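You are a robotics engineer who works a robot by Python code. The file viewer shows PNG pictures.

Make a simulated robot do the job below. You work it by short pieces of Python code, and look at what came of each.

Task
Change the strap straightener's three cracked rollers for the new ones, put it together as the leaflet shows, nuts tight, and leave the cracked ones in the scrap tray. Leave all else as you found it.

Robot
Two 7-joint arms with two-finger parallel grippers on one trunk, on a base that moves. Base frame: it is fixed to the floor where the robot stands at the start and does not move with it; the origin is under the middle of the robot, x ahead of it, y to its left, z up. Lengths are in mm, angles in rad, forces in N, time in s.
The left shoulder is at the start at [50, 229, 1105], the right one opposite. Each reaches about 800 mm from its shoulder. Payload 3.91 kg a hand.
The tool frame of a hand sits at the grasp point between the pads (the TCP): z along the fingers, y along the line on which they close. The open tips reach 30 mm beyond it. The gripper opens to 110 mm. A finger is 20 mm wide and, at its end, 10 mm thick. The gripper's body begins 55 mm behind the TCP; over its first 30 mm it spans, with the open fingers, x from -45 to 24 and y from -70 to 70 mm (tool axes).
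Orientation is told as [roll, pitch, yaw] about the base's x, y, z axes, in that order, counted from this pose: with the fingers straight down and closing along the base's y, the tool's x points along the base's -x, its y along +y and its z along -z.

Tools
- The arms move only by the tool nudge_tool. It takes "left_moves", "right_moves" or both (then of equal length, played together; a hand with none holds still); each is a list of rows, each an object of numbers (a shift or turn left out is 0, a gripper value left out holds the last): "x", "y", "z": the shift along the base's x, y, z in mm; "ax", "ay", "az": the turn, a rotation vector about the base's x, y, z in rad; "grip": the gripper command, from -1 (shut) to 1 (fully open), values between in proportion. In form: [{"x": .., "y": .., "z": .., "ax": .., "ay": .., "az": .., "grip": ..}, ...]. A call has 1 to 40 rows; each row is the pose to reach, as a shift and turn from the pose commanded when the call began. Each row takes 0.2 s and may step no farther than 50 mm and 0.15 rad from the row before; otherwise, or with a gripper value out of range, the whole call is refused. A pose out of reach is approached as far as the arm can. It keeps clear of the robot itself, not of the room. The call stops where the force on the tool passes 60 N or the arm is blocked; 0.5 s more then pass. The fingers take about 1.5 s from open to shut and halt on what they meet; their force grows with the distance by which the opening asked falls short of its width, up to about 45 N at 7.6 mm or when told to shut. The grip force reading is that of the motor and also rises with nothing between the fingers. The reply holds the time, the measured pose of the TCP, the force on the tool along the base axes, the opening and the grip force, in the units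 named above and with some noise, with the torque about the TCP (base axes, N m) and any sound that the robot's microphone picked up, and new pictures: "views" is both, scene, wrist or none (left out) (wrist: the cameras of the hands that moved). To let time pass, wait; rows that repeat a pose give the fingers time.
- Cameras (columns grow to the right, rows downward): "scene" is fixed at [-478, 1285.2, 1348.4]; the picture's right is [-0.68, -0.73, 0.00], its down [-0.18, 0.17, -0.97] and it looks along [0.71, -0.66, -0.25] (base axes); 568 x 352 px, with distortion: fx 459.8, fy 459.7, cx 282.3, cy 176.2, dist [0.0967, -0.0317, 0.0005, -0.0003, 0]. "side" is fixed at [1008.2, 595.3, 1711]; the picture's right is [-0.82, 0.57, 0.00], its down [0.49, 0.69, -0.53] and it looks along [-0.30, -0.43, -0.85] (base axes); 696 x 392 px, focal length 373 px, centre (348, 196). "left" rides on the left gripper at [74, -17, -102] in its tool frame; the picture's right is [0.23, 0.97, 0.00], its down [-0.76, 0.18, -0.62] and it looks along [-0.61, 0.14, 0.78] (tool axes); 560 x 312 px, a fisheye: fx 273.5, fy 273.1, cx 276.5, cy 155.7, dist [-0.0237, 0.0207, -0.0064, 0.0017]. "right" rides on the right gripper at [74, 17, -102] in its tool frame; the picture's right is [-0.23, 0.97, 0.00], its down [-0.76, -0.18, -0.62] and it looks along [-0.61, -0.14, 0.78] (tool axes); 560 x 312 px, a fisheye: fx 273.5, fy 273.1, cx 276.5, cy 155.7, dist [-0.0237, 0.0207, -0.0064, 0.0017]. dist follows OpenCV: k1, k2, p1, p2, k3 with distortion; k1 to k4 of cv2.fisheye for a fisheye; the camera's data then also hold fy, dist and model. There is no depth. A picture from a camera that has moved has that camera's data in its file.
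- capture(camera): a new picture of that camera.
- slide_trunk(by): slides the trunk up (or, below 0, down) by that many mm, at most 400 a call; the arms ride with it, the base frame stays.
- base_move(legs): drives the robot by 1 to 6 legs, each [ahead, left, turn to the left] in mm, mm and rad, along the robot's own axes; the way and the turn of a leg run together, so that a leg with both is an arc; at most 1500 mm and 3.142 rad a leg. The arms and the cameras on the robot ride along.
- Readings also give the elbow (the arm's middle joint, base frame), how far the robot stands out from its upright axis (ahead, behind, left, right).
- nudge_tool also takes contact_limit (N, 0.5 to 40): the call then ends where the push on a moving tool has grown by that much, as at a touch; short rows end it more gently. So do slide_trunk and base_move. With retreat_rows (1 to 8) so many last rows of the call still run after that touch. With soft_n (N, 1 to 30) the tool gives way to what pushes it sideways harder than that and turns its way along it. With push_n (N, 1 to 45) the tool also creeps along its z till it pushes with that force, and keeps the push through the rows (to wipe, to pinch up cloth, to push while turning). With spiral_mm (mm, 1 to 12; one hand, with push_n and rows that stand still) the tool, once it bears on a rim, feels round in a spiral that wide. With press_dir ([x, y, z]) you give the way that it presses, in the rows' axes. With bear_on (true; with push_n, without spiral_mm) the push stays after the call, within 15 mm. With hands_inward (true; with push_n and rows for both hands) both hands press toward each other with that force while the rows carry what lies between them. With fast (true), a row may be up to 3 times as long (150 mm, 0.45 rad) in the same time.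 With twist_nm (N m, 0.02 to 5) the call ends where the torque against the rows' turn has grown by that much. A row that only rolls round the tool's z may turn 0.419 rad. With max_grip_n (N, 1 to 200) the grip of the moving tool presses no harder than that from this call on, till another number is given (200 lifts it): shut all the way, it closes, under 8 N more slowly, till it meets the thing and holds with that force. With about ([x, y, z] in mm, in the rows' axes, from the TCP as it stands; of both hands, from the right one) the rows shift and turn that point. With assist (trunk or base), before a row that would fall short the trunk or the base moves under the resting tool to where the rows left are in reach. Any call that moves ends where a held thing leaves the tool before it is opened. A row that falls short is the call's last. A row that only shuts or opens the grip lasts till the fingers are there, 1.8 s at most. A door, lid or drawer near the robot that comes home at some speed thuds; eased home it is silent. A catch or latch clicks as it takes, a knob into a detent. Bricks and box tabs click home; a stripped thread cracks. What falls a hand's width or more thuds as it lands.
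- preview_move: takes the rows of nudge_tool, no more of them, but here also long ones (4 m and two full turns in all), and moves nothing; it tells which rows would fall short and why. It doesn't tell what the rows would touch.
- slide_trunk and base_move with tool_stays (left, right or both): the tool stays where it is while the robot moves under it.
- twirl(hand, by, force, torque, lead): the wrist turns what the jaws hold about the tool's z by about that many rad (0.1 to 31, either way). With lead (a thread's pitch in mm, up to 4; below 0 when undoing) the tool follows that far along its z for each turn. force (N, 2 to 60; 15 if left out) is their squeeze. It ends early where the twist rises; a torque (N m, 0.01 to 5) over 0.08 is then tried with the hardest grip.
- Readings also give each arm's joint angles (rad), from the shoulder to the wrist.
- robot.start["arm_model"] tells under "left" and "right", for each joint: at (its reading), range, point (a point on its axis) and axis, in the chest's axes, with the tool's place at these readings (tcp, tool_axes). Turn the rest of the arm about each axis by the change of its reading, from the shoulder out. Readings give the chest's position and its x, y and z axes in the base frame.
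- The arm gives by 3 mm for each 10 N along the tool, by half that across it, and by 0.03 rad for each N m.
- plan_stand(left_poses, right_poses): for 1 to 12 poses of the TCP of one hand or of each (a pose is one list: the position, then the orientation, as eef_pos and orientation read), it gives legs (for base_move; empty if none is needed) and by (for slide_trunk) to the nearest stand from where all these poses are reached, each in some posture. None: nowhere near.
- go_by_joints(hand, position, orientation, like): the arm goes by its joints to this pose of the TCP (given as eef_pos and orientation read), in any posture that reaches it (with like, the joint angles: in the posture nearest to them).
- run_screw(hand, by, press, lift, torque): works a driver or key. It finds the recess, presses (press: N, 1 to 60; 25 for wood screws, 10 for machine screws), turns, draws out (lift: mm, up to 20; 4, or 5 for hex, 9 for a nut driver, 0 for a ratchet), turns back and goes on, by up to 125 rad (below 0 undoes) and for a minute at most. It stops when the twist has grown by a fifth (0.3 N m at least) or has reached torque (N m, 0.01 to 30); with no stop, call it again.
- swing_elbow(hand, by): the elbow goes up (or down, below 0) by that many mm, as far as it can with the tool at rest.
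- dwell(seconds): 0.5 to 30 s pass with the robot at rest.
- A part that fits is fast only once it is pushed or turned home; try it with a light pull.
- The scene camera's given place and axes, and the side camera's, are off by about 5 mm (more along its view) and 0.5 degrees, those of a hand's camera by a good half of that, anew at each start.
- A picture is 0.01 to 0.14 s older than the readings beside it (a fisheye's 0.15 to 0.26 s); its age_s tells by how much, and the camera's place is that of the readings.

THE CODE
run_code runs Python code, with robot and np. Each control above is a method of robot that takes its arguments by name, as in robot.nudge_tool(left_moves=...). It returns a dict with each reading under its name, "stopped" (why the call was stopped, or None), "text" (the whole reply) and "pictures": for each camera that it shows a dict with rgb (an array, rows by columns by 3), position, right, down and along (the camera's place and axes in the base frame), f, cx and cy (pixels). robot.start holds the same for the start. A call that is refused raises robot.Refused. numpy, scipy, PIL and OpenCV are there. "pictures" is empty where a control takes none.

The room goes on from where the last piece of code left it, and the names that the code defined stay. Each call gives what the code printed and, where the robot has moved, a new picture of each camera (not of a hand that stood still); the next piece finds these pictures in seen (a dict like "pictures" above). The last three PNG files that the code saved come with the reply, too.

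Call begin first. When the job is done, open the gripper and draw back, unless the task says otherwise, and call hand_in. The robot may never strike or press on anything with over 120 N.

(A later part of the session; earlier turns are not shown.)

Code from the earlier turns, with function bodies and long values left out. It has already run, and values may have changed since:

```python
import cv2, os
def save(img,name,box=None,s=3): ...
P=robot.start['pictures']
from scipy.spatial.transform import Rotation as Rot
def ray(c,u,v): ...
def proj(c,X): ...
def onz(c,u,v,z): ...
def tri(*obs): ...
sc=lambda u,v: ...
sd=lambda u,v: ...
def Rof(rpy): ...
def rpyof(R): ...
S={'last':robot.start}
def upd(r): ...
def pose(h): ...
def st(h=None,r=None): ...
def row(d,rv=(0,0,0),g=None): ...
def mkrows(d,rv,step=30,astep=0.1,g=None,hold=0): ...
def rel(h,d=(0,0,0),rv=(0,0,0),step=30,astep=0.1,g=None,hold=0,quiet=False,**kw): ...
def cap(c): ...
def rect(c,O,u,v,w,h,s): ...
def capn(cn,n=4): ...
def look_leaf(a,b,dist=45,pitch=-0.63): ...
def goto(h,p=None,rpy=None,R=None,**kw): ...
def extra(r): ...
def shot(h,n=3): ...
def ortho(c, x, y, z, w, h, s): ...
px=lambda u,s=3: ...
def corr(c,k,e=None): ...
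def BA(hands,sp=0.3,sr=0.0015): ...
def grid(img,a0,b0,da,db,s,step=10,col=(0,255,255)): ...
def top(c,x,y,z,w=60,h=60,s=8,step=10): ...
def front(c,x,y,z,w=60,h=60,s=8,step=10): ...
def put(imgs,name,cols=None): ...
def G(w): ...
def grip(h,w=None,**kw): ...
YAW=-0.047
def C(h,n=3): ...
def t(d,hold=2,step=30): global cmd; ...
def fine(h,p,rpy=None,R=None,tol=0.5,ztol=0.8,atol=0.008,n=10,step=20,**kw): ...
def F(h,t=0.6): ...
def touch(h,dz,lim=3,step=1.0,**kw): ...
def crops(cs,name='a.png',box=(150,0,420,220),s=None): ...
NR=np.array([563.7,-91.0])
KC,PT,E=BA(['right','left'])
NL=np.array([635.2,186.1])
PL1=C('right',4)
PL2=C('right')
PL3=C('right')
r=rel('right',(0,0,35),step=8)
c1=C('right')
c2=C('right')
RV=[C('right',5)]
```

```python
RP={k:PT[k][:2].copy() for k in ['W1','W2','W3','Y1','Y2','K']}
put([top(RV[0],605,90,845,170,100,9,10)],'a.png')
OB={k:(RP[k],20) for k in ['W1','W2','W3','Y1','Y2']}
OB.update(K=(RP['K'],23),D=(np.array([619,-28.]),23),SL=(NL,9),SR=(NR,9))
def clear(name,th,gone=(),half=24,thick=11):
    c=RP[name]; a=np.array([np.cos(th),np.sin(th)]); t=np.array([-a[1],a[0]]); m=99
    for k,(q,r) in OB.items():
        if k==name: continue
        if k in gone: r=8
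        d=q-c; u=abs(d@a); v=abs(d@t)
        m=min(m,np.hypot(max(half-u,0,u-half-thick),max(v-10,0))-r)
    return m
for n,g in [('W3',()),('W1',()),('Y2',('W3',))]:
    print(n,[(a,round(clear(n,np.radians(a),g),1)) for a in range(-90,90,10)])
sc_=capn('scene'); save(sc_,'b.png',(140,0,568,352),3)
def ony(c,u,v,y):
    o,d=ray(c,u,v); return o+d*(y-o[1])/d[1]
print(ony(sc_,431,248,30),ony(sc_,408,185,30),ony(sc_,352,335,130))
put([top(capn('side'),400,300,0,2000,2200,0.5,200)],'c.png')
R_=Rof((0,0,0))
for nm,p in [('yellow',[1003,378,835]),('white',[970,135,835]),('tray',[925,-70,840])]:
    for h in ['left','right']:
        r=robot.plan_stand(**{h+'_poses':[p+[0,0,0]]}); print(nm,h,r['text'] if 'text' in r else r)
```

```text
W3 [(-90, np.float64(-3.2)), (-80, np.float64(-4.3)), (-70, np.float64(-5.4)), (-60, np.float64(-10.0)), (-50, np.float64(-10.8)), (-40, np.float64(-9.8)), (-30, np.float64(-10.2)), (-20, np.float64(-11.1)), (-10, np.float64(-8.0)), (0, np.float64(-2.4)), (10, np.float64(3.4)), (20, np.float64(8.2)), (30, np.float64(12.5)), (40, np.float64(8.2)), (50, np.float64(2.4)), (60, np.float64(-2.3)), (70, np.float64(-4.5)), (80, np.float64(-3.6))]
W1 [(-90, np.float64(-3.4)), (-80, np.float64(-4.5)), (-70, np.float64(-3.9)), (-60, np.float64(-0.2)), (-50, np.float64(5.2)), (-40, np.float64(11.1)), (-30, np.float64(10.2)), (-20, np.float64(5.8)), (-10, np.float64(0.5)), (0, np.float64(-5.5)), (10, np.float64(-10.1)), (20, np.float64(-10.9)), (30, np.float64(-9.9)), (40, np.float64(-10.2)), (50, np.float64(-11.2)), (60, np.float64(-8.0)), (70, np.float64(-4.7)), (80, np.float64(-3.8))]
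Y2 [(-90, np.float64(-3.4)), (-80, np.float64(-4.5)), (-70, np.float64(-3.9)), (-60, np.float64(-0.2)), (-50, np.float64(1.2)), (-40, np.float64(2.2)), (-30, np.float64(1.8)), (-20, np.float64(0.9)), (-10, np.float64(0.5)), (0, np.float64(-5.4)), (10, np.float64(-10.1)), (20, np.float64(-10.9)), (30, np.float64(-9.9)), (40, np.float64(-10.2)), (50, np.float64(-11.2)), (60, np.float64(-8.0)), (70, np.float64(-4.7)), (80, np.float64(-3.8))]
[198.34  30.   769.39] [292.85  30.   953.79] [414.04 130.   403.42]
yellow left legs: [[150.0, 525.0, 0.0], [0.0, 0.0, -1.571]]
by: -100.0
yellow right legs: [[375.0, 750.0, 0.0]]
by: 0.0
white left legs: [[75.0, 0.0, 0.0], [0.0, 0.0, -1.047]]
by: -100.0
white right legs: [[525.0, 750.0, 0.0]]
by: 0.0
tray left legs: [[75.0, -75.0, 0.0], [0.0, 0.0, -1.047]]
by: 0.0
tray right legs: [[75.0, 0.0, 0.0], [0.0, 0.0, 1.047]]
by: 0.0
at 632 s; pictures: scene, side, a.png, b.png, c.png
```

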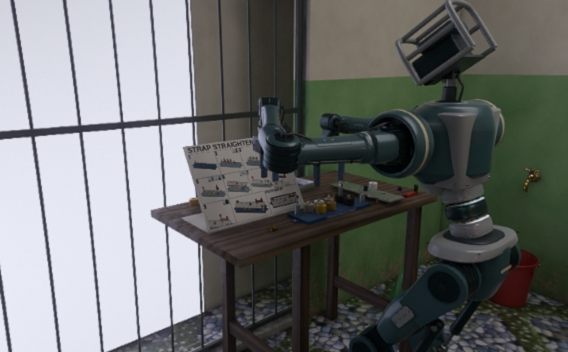

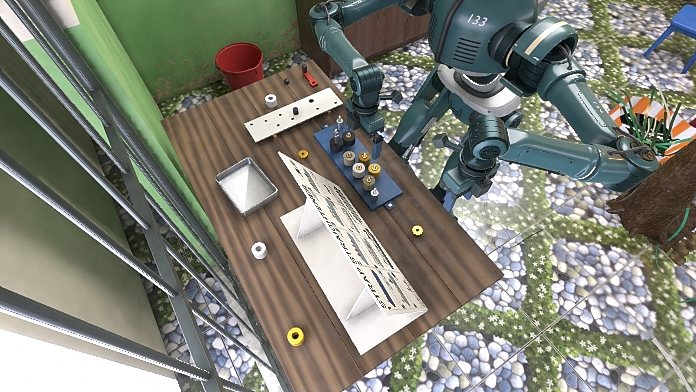

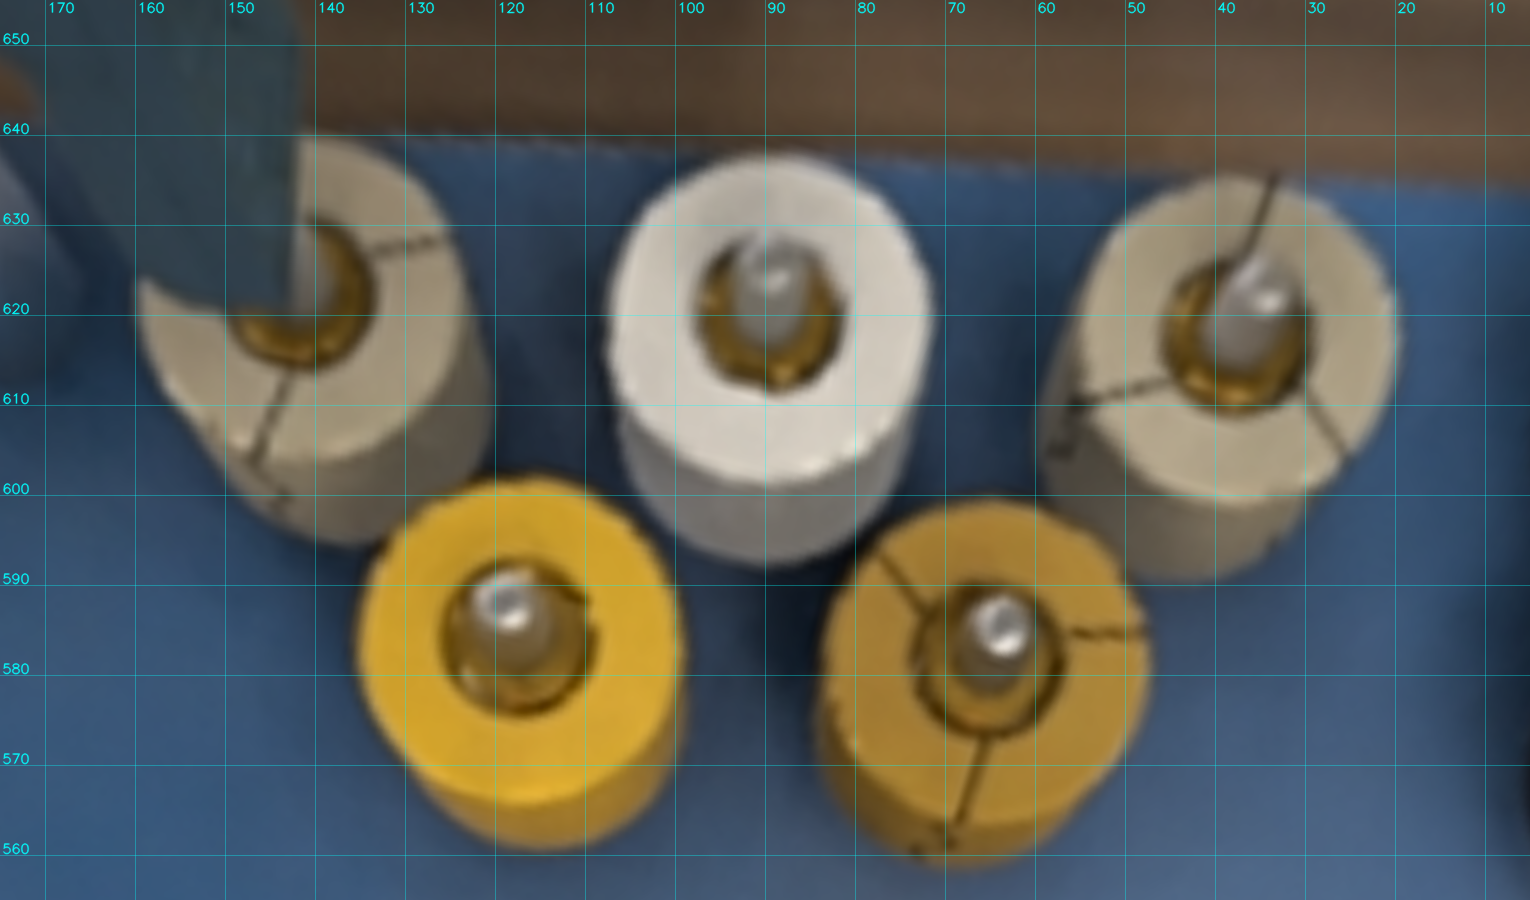

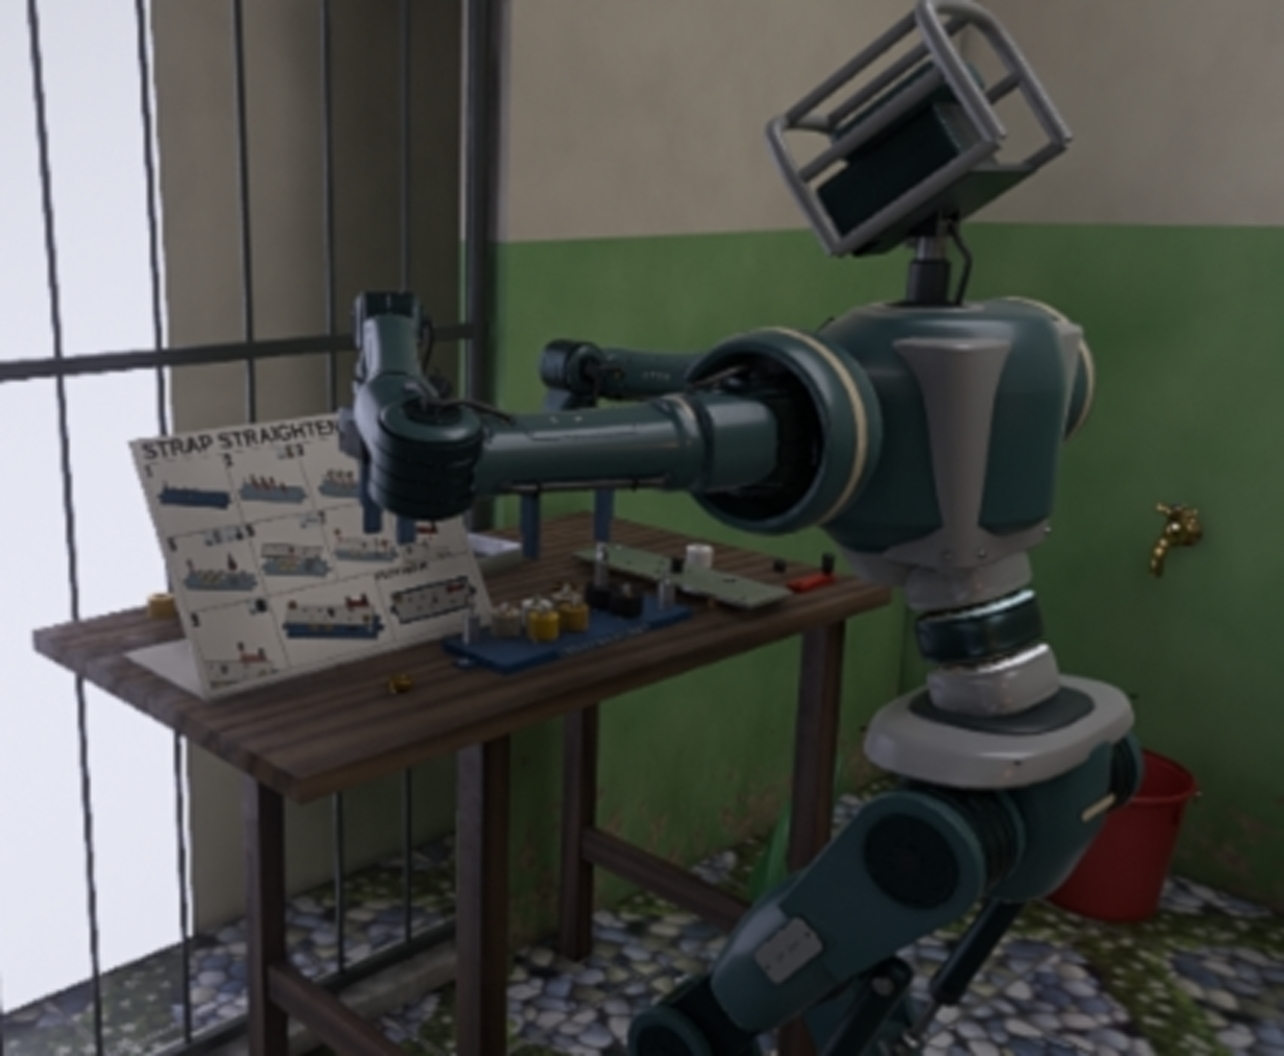

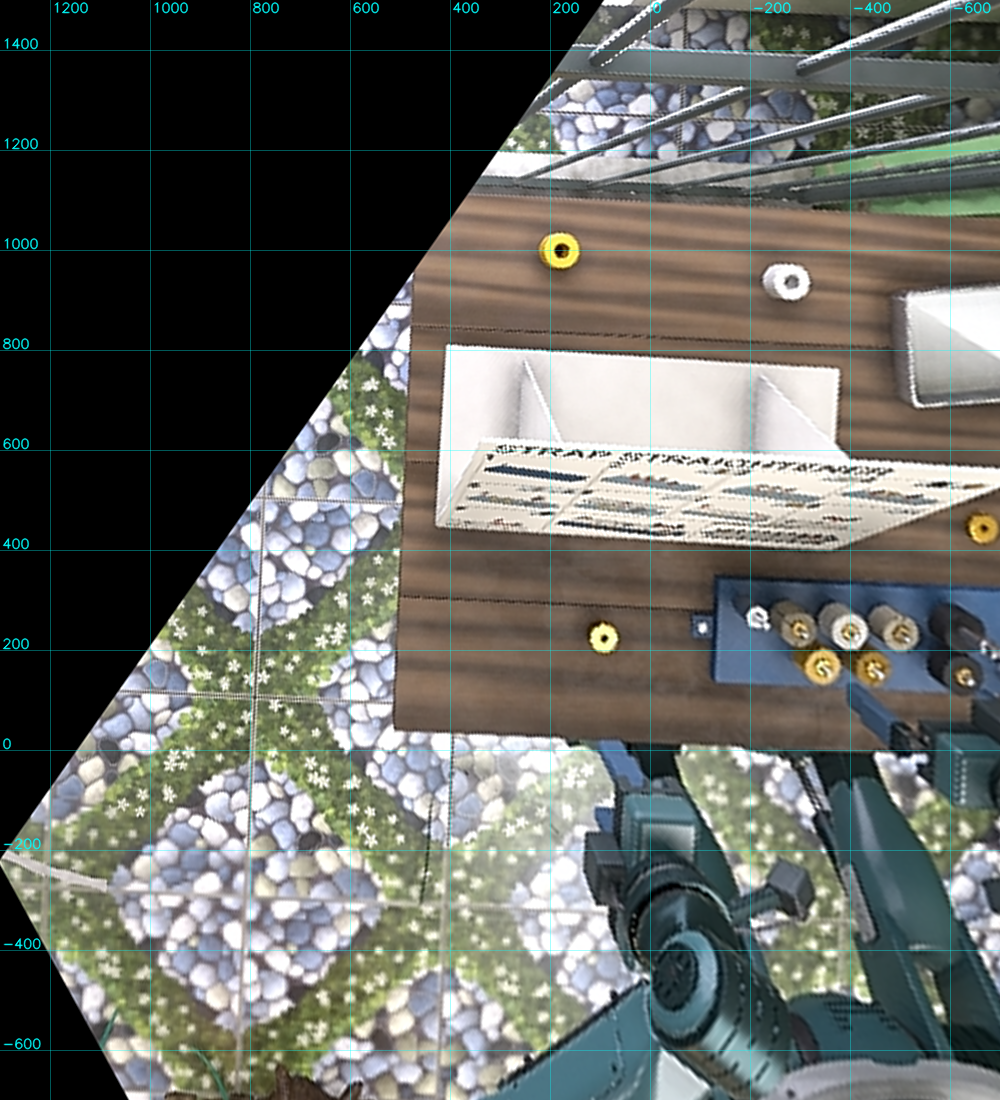

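```python
goto('right',(560,-60,990),g=G(48))
goto('left',(520,400,1020))
r=upd(robot.base_move(legs=[[110,0,0]])); print(r['robot x, y, heading'],r['stopped'],extra(r)); st()
def yaw_for(axis_deg): return np.radians(axis_deg-90)   # closing axis at axis_deg from +x
goto('right',(618,20,960),(0,0,yaw_for(30)))
fine('right',(*RP['W3'],900),(0,0,yaw_for(30)),n=4)
c1=C('right',4)
put([top(c1,*RP['W3'],845,70,70,12,5)],'a.png')
print(S['last']['right_joint angles'],S['last']['right_elbow'])
print(robot.preview_move(right_moves=[row((0,0,70)),row((260,-140,70),(0,0,0)),row((260,-140,-55))])['text'])
```

```text
right p [559.5 -58.6 991. ] o [0.004, -0.002, -0.053] F [-0.9  0.   0.4] M [-0.01, 0.0, 0.01] w 47.9 g 0.2 stop None
left p [ 520.9  400.8 1020.9] o [-0.002, 0.002, 1.521] F [0.3 1.1 0.5] M [-0.03, -0.01, -0.01] w 45.0 g 0.0 stop None
[263.4, 29.2, -0.003] None 
left p [ 627.4  399.4 1019.1] o [-0.001, 0.001, 1.522] F [-0.5 -0.3 -0.1] M [0.0, 0.02, 0.02] w 45.0 g 0.1 stop None
right p [666.4 -59.  989. ] o [0.003, 0.003, -0.05] F [ 0.3  0.  -0.2] M [-0.02, 0.03, 0.01] w 47.9 g 0.1 stop None
right p [618.   21.3 961.3] o [-0.001, 0.0, -1.054] F [-0.1 -0.5 -0.9] M [0.01, 0.01, 0.02] w 47.9 g 0.1 stop None
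right p [618.9  37.5 899.9] o [0.0, -0.001, -1.041] F [-0.4  0.  -0.7] M [0.02, 0.01, -0.02] w 47.9 g 0.1 stop None
[1.391, 0.271, -1.534, 1.902, -1.738, 1.616, -0.475] [617.1, -263.1, 1080.6]
every row is in reach
at 641 s; pictures: scene, right, left, side, a.png
```

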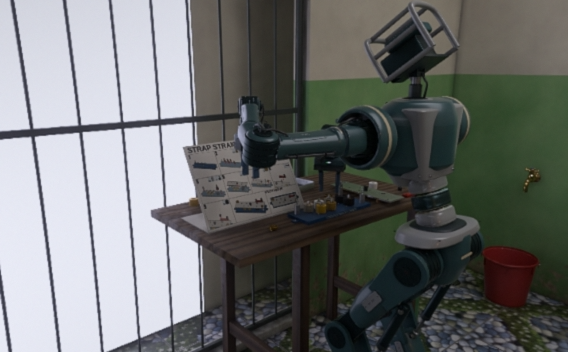

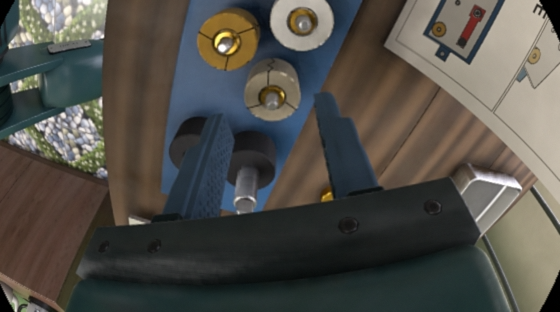

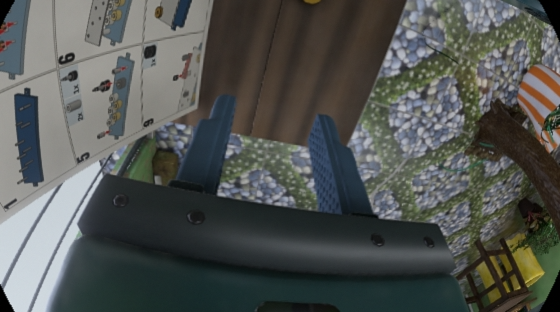

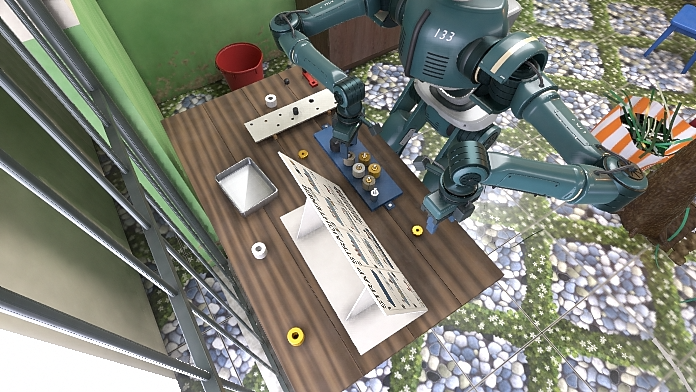

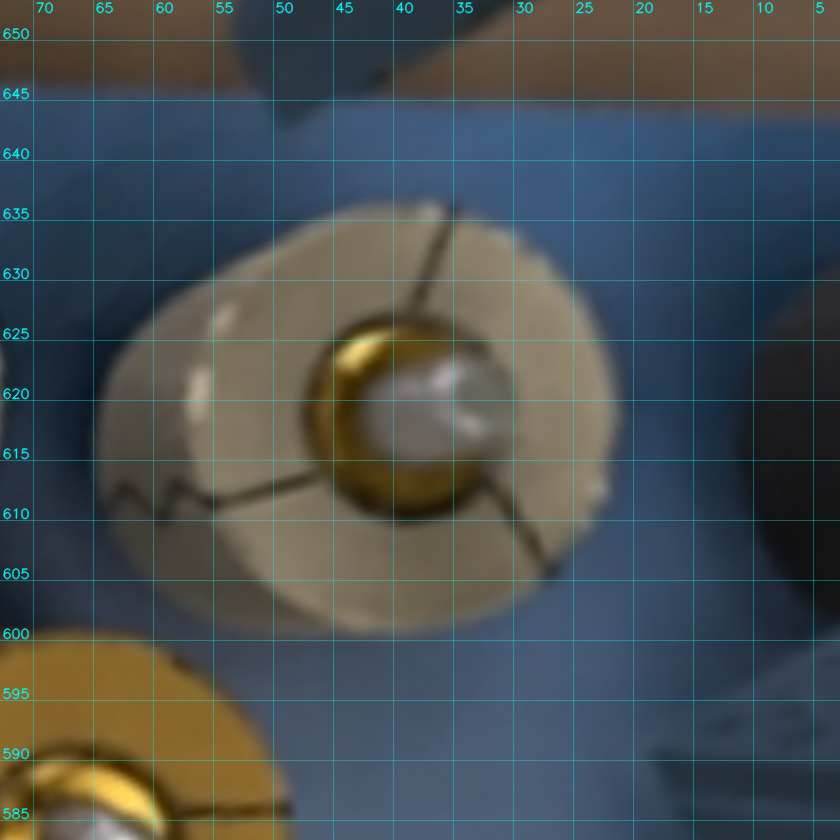

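```python
def null(h,thr=0.8,n=4,k=0.18):
    for i in range(n):
        r=upd(robot.dwell(seconds=0.6)); f=np.array(r[h+'_mean force'])
        if np.linalg.norm(f[:2])<thr: break
        d=np.clip(f*[k,k,0],-1.5,1.5); d=d/np.linalg.norm(d)*max(np.linalg.norm(d),0.4)
        rel(h,d,hold=1,quiet=True)
    print('null',i,f,r[h+'_eef_pos'])
def pull_roller(h,xy,yaw):
    fine(h,(*xy,878),(0,0,yaw),n=3,contact_limit=5)
    r=fine(h,(*xy,858),(0,0,yaw),n=5,contact_limit=5)
    assert not r['stopped']
    grip(h,None,max_grip_n=25); null(h)
    cs=[C(h)]
    for dz in (10,14,22):
        r=rel(h,(0,0,dz),step=1.5,contact_limit=4,quiet=True); null(h); cs.append(C(h))
        if r['stopped']: break
    crops(cs,box=(190,20,360,200))
    return cs
cs=pull_roller('right',(618.5,38.5),yaw_for(30))
```

```text
right p [617.4  39.6 878.7] o [-0.001, -0.002, -1.047] F [ 0.1 -0.6  0.4] M [-0.01, 0.0, -0.03] w 47.9 g 0.1 stop None
OFF 1.7 right joints allow a turn about the tool's z of: [3.665, -2.443]
right p [619.4  38.5 858.9] o [0.0, -0.003, -1.05] F [ 0.9 -0.3  0.5] M [-0.02, 0.02, -0.01] w 47.9 g 0.0 stop None
right p [617.6  38.1 859.4] o [0.005, 0.002, -1.048] F [-0.1  0.1  0.1] M [-0.02, 0.0, 0.0] w 34.7 g 22.0 stop None
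null 0 [-0.1  -0.35 -0.08] [617.6, 38.1, 859.4]
null 2 [-0.61 -0.18 -0.08] [618.1, 38.7, 868.9]
null 1 [-0.65  0.2  -0.29] [618.0, 37.9, 882.3]
null 0 [-0.15  0.19 -0.1 ] [617.1, 37.6, 904.0]
at 662 s; pictures: scene, right, side, a.png
```

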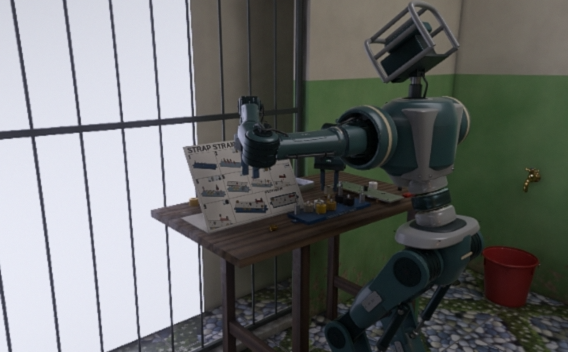

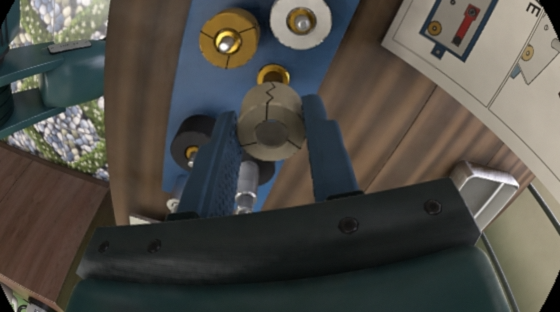

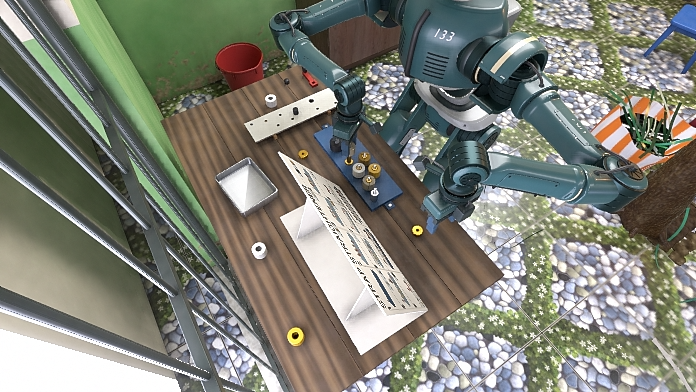

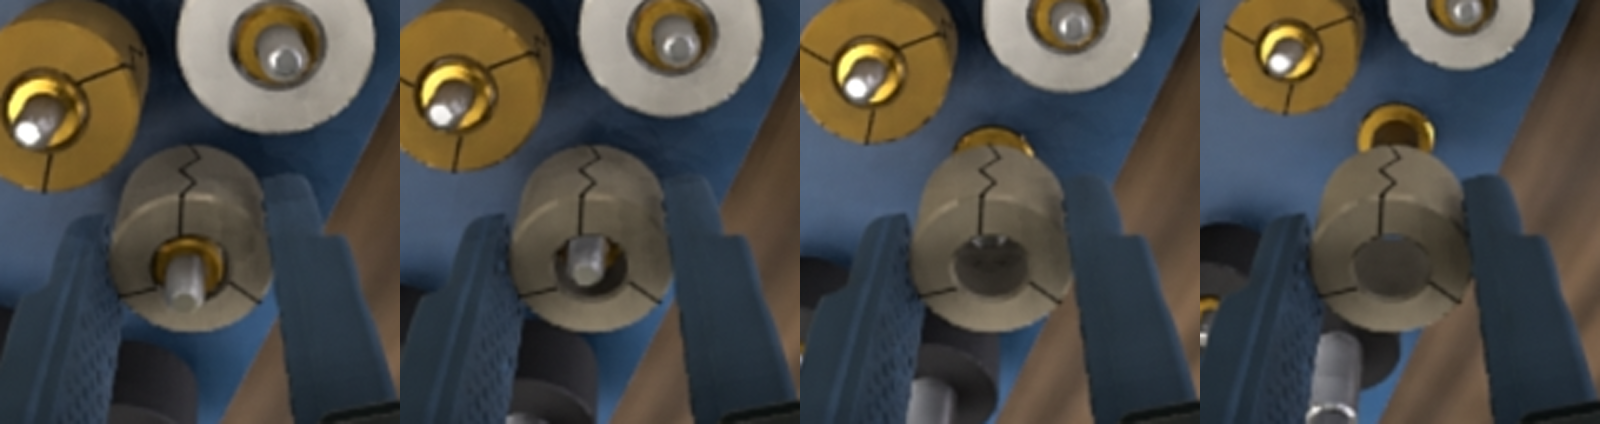

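```python
W3REF=cs
rel('right',(0,0,60),step=15)
goto('right',(740,-70,965),(0,0,0))
goto('right',(870,-75,940),(0,0,0),hold=1)
c1=C('right')
sd2=capn('side')
put([top(c1,900,-70,802,260,200,4,20),],'a.png')
put([top(P['side'],900,-70,798,260,200,3,20),top(P['side'],900,-70,828,260,200,3,20)],'b.png')
```

```text
right p [617.6  38.9 963.8] o [0.005, 0.001, -1.048] F [-0.9 -0.6  0.1] M [-0.03, 0.02, -0.01] w 34.7 g 21.6 stop None
right p [740.3 -71.3 965.8] o [-0.006, -0.003, 0.005] F [-0.2  0.2 -0.5] M [0.02, 0.01, 0.01] w 34.7 g 21.8 stop None
right p [869.3 -76.3 939.1] o [0.001, 0.005, -0.007] F [-0.3 -0.3  0. ] M [-0.01, 0.0, 0.01] w 34.7 g 21.9 stop None
at 667 s; pictures: scene, right, side, a.png, b.png
```

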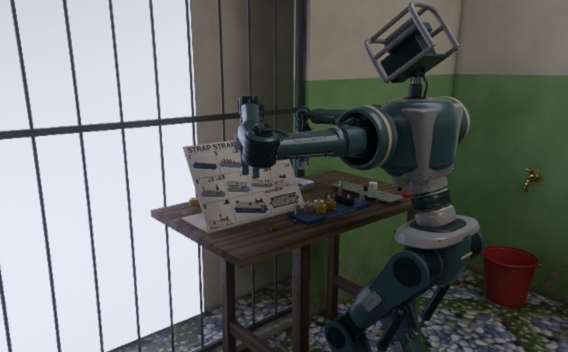

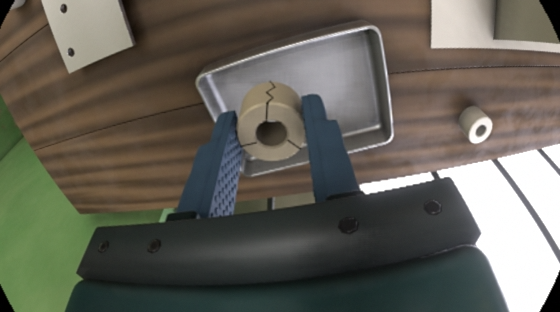

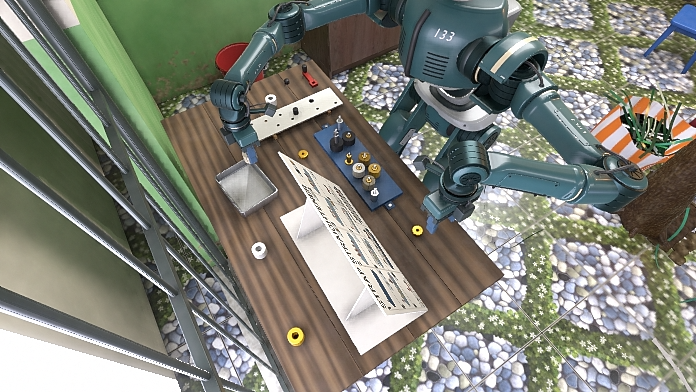

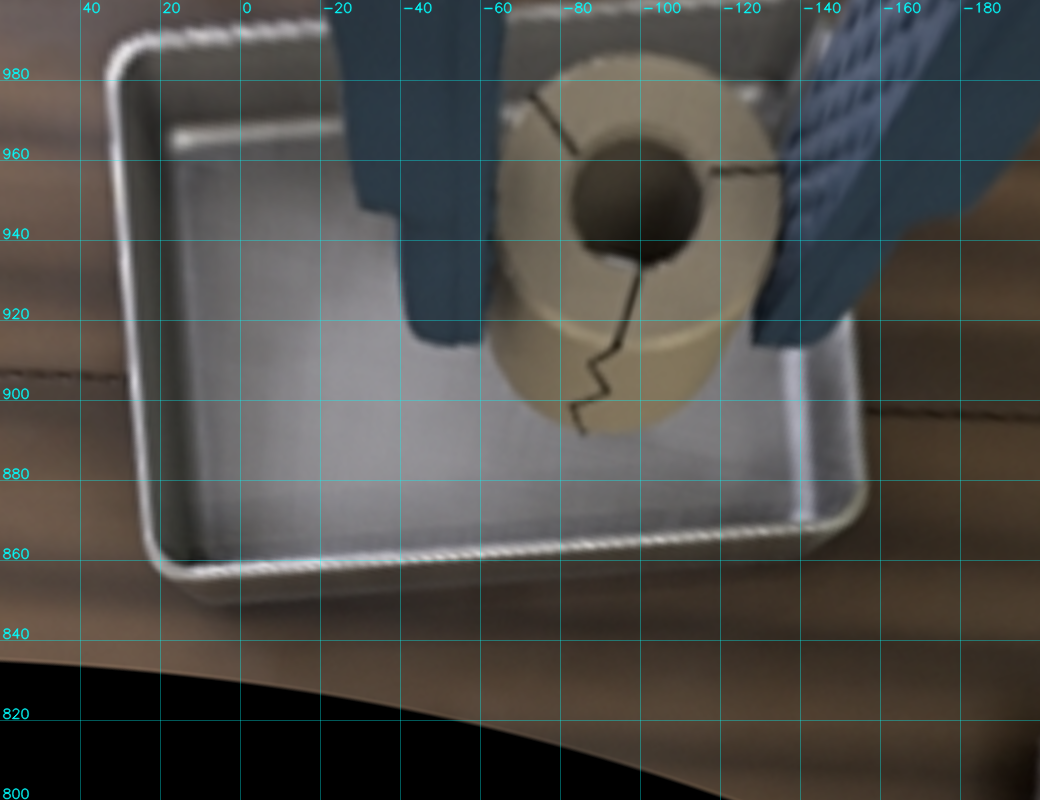

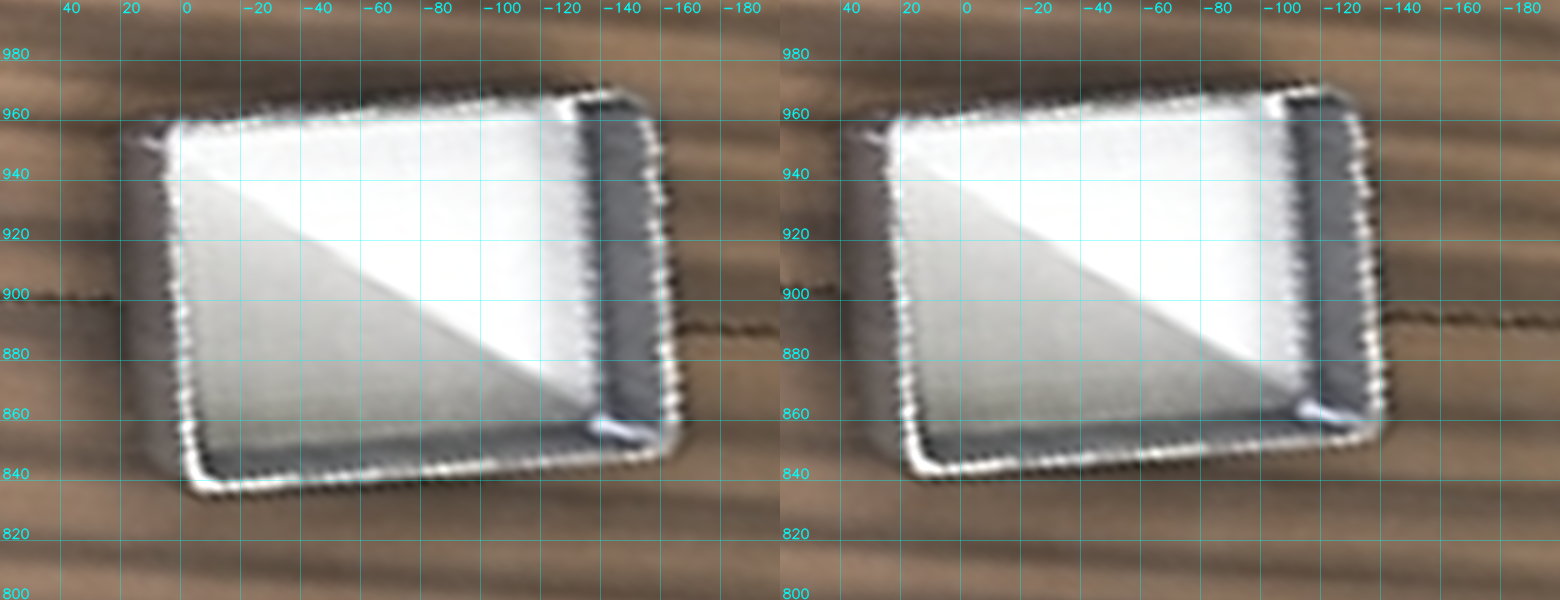

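```python
def to_tray(x,y,pitch=-0.06):
    R=Rot.from_rotvec([0,pitch,0]).as_matrix()@Rof((0,0,-np.pi/2+0.06))
    p=np.array([x,y,802.])-R@np.array([0,0,42.])
    goto('right',(p[0]-10,p[1],930),R=R)
    fine('right',p+[0,0,40],R=R,n=2)
    fine('right',p+[0,0,12],R=R,n=2,contact_limit=4)
    r=touch('right',20,2.5)
    assert r['stopped']
    grip('right',48); c1=C('right')
    rel('right',(-3,0,40),step=8); rel('right',(-20,0,60),step=20)
    c2=C('right'); crops([c1,c2],box=(130,0,430,220))
to_tray(897,-108)
```

```text
right p [ 886.  -106.6  931.7] o [0.066, -0.004, -1.509] F [-0.3  0.1 -0.6] M [-0.01, 0.01, 0.02] w 34.7 g 21.4 stop None
right p [ 895.4 -108.   883.1] o [0.062, -0.004, -1.509] F [0.3 0.1 0. ] M [0.01, 0.0, -0.02] w 34.7 g 21.9 stop None
right p [ 893.7 -108.8  856. ] o [0.063, -0.005, -1.508] F [-1.  -0.2 -0.6] M [0.0, 0.02, 0.0] w 34.7 g 22.1 stop None
right p [ 893.8 -106.8  846.2] o [0.064, -0.005, -1.506] F [-0.2  0.4  0.7] M [0.02, 0.04, 0.0] w 34.7 g 21.8 stop stopped in row 14 (right hand): the force on the tool changed by as much as was asked; the commanded pose now lies on the row's line, as far along as the tool got
right p [ 894.  -107.   846.1] o [0.057, 0.001, -1.516] F [-0.7 -0.1  0.1] M [-0.01, -0.02, 0.0] w 47.7 g 0.1 stop None
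right p [ 890.5 -107.9  885.6] o [0.058, 0.002, -1.517] F [ 0.  -0.9  0.2] M [-0.02, -0.02, 0.02] w 47.7 g 0.0 stop None
right p [ 871.6 -108.3  944.8] o [0.058, 0.002, -1.517] F [ 0.3  1.2 -0.6] M [-0.01, 0.0, 0.01] w 47.7 g 0.1 stop None
at 682 s; pictures: scene, right, side, a.png
```

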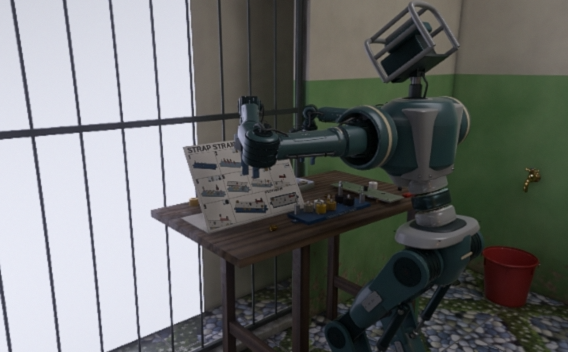

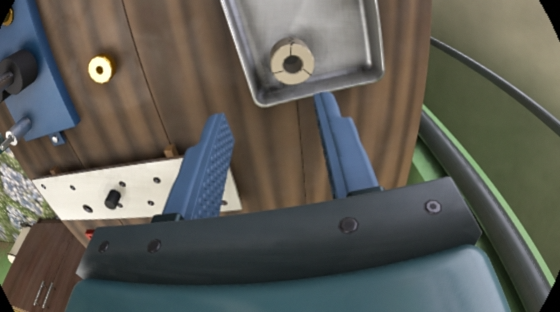

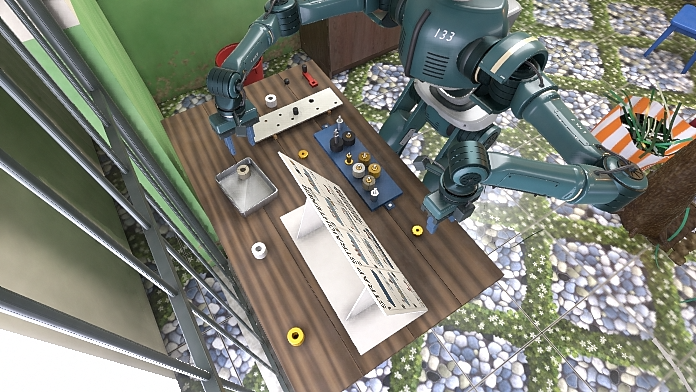

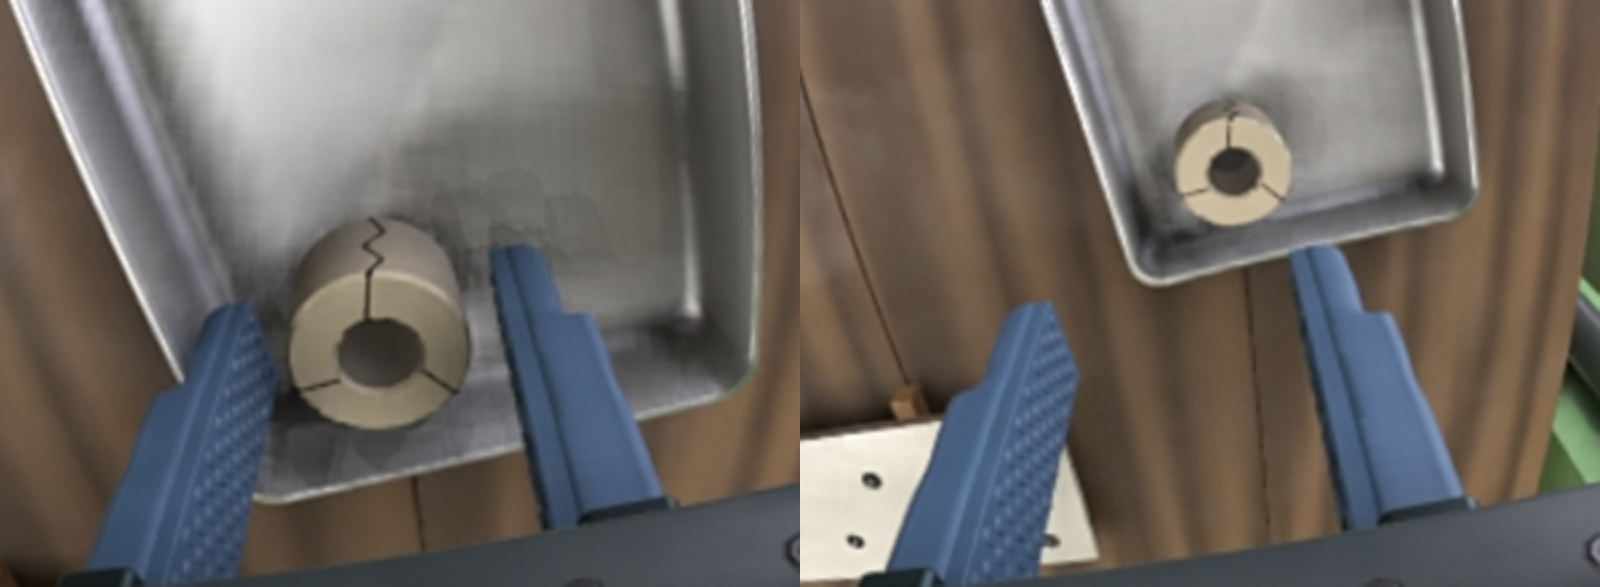

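```python
goto('right',(720,-60,965),(0,0,yaw_for(-35)),g=G(45))
goto('right',(590,55,965))
fine('right',(*RP['Y2'],900),(0,0,yaw_for(-35)),n=4)
c1=C('right',4)
def circ(c,xy,z,r,rng=4,pol=0):
    # best circle centre of radius r on plane z by radial gradient
    s=8;w=2*(r+rng+4); im=ortho(c,xy[0],xy[1],z,w,w,s).astype(np.float32)
    im=cv2.GaussianBlur(im,(0,0),2)
    th=np.linspace(0,2*np.pi,72,endpoint=False); best=(-1,)
    from scipy.ndimage import map_coordinates as mc
    for dx in np.arange(-rng,rng+.01,.25):
        for dy in np.arange(-rng,rng+.01,.25):
            def samp(rr):
                v=(w/2-dx-rr*np.cos(th))*s;u=(w/2-dy-rr*np.sin(th))*s
                return im[np.round(v).astype(int),np.round(u).astype(int)]
            g=np.sqrt(np.linalg.norm(samp(r+.6)-samp(r-.6),axis=1)).mean()
            if g>best[0]: best=(g,dx,dy)
    return np.array([xy[0]+best[1],xy[1]+best[2]])
def mark(img,cen,w,s,xy,r,col=(255,0,0)):
    img=img.copy(); cv2.circle(img,(int((cen[1]+w/2-xy[1])*s),int((cen[0]+w/2-xy[0])*s)),int(r*s),col,1,cv2.LINE_AA); return img
q=circ(c1,RP['Y2'],845,17.8); print(q)
put([mark(top(c1,*RP['Y2'],845,70,70,12,5),RP['Y2'],70,12,q,17.8)],'b.png')
```

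```text
right p [719.  -60.1 962.4] o [0.003, -0.006, -2.179] F [0.2 0.2 0.6] M [0.0, 0.02, 0.01] w 45.1 g 0.0 stop None
right p [589.7  56.7 968.4] o [0.003, -0.008, -2.178] F [-0.5  0.4  0.2] M [0.02, -0.04, 0.02] w 45.1 g 0.1 stop None
right p [583.3  64.9 901.3] o [0.003, 0.0, -2.185] F [ 0.3 -0.3  1.2] M [0.0, 0.02, 0.02] w 45.1 g 0.1 stop None
OFF 1.6 right joints allow a turn about the tool's z of: [2.269, -3.665]
[582.94  66.31]
at 688 s; pictures: scene, right, side, b.png
```

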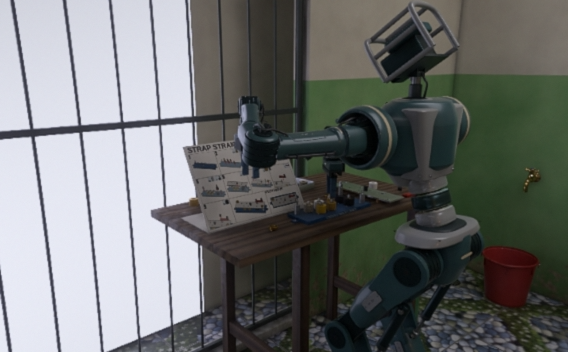

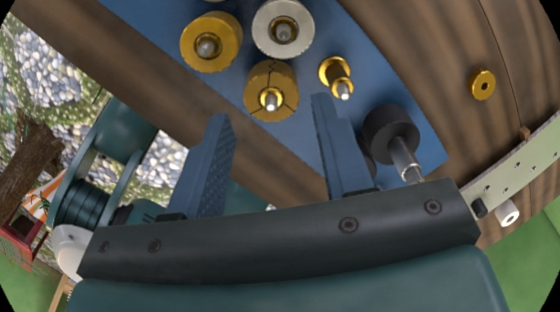

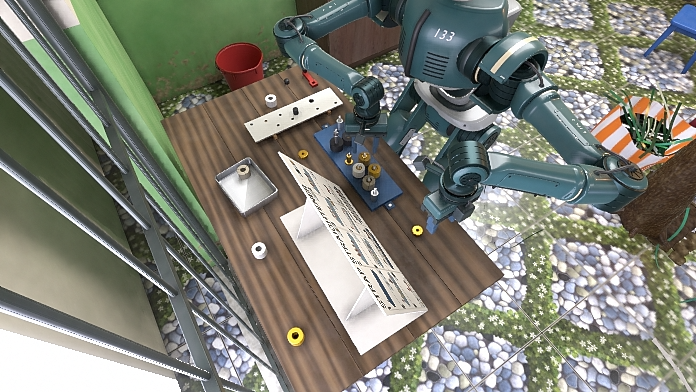

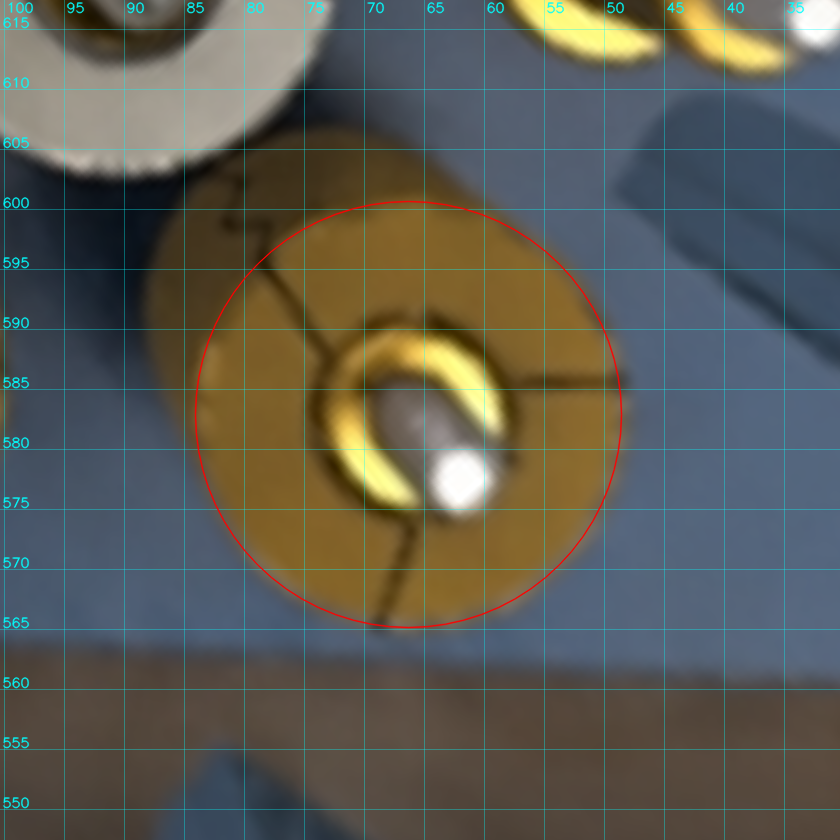

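```python
Y2REF=pull_roller('right',(582.6,65.7),yaw_for(-35))
```

```text
right p [583.1  66.1 877.9] o [-0.003, 0.0, -2.18] F [-0.4  0.8 -0.6] M [0.02, 0.01, -0.06] w 45.1 g 0.0 stop None
right p [582.4  66.1 857.8] o [-0.003, 0.0, -2.18] F [ 1.  -0.3  0. ] M [-0.01, 0.0, 0.01] w 45.1 g 0.1 stop None
right p [582.7  65.8 857.9] o [0.006, 0.0, -2.179] F [-0.4  0.5 -0.1] M [0.02, 0.04, -0.02] w 34.7 g 21.7 stop None
null 0 [ 0.08  0.14 -0.08] [582.7, 65.8, 857.9]
null 0 [-0.19  0.43 -0.03] [582.1, 65.1, 867.5]
null 2 [-0.3   0.07  0.1 ] [581.9, 64.4, 882.3]
null 0 [ 0.17  0.07 -0.15] [582.4, 65.2, 904.5]
at 706 s; pictures: scene, right, side, a.png
```

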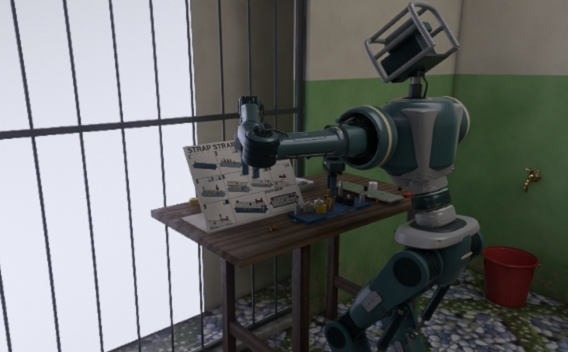

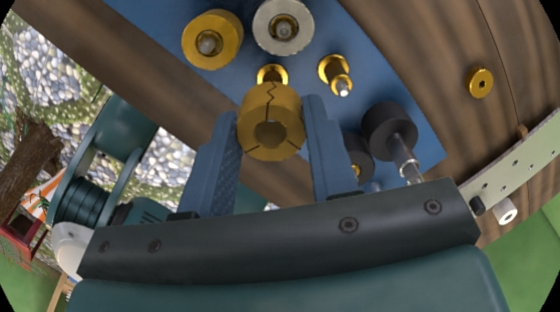

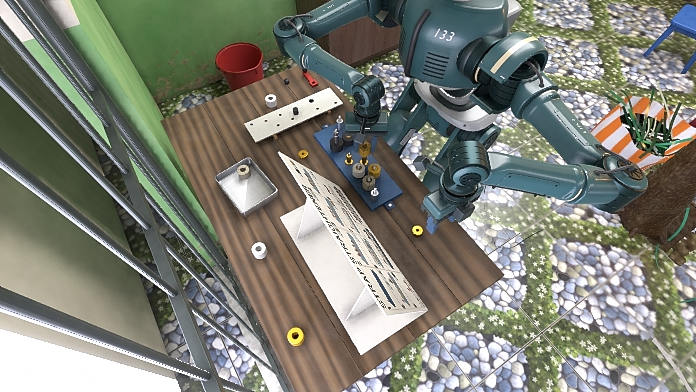

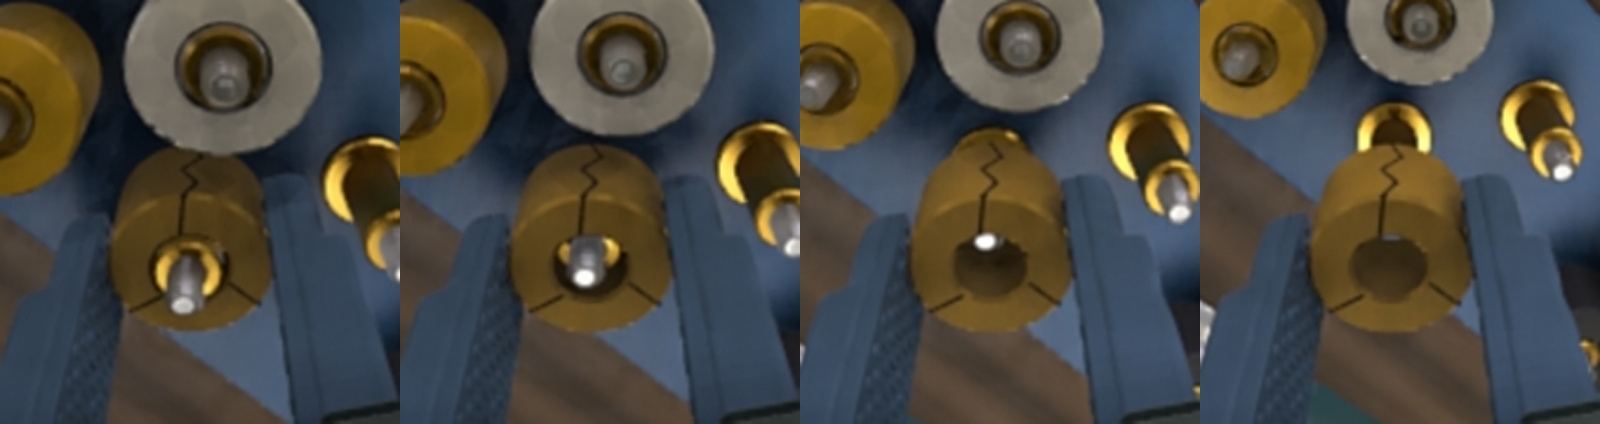

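```python
rel('right',(0,0,60),step=15)
goto('right',(740,-70,965),(0,0,-1.5))
to_tray(896,-62)
goto('right',(700,-60,965),(0,0,yaw_for(-35)),g=G(46))
goto('right',(623,30,965))
goto('right',(623,141,950))
fine('right',(*RP['W1'],905),(0,0,yaw_for(-35)),n=4)
c1=C('right',4)
q=circ(c1,RP['W1'],845,17.8); print(q)
put([mark(top(c1,*RP['W1'],845,70,70,12,5),RP['W1'],70,12,q,17.8)],'b.png')
print(S['last']['right_joint angles'],S['last']['right_elbow'])
```

```text
right p [582.3  63.3 964.5] o [0.005, -0.003, -2.18] F [ 1.1  0.6 -0.6] M [-0.03, 0.0, -0.03] w 34.7 g 21.5 stop None
right p [741.7 -67.1 965.4] o [-0.003, -0.002, -1.503] F [ 0.4 -0.5  0.2] M [0.0, 0.03, 0.01] w 34.7 g 21.8 stop None
right p [881.1 -63.8 928.3] o [0.067, 0.001, -1.51] F [-0.6  0.4  0.3] M [0.0, -0.02, 0.02] w 34.7 g 21.4 stop None
right p [892.4 -63.4 884.3] o [0.06, -0.003, -1.511] F [ 0.3  0.5 -0.2] M [0.05, -0.03, -0.02] w 34.7 g 21.8 stop None
OFF 1.8 right joints allow a turn about the tool's z of: [4.014, -1.92]
right p [894.1 -62.9 857.3] o [0.058, -0.003, -1.513] F [-0.3  0.4 -0.6] M [-0.01, 0.0, -0.02] w 34.7 g 21.7 stop None
OFF 1.8 right joints allow a turn about the tool's z of: [4.014, -1.92]
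right p [893.6 -63.  844.9] o [0.058, -0.002, -1.513] F [-0.3  0.7  0.8] M [-0.01, 0.01, 0.02] w 34.7 g 21.7 stop stopped in row 15 (right hand): the force on the tool changed by as much as was asked; the commanded pose now lies on the row's line, as far along as the tool got
right p [893.6 -63.1 844.9] o [0.058, -0.002, -1.513] F [ 0.1 -0.9  0.4] M [-0.03, 0.01, 0.02] w 48.1 g 0.0 stop None
right p [890.4 -63.4 885.8] o [0.058, -0.002, -1.513] F [-0.5 -0.1  0.4] M [-0.01, 0.01, -0.02] w 48.1 g 0.0 stop None
right p [870.  -62.4 945.2] o [0.058, -0.003, -1.513] F [ 0.3 -0.3 -0.3] M [0.0, 0.01, 0.01] w 48.1 g 0.0 stop None
right p [701.  -61.5 965.2] o [-0.001, -0.001, -2.182] F [-0.6 -1.3 -0.5] M [-0.01, 0.0, 0.01] w 46.1 g 0.1 stop None
right p [622.6  31.1 966. ] o [-0.001, -0.003, -2.18] F [0.8 0.6 0.3] M [0.01, -0.05, -0.02] w 46.1 g 0.1 stop None
right p [622.2 141.1 949.7] o [-0.002, -0.004, -2.177] F [0.1 0.7 0.1] M [-0.02, -0.01, 0.0] w 46.1 g 0.1 stop None
right p [623.8 140.6 903.6] o [0.003, 0.001, -2.184] F [-0.2  0.   0.3] M [-0.02, 0.01, 0.02] w 46.1 g 0.1 stop None
OFF 1.8 right joints allow a turn about the tool's z of: [2.443, -3.665]
[622.65 142.65]
[1.422, -0.065, -1.552, 1.567, -1.723, 1.599, 0.67] [619.8, -157.9, 1090.2]
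at 729 s; pictures: scene, right, side, a.png, b.png
```

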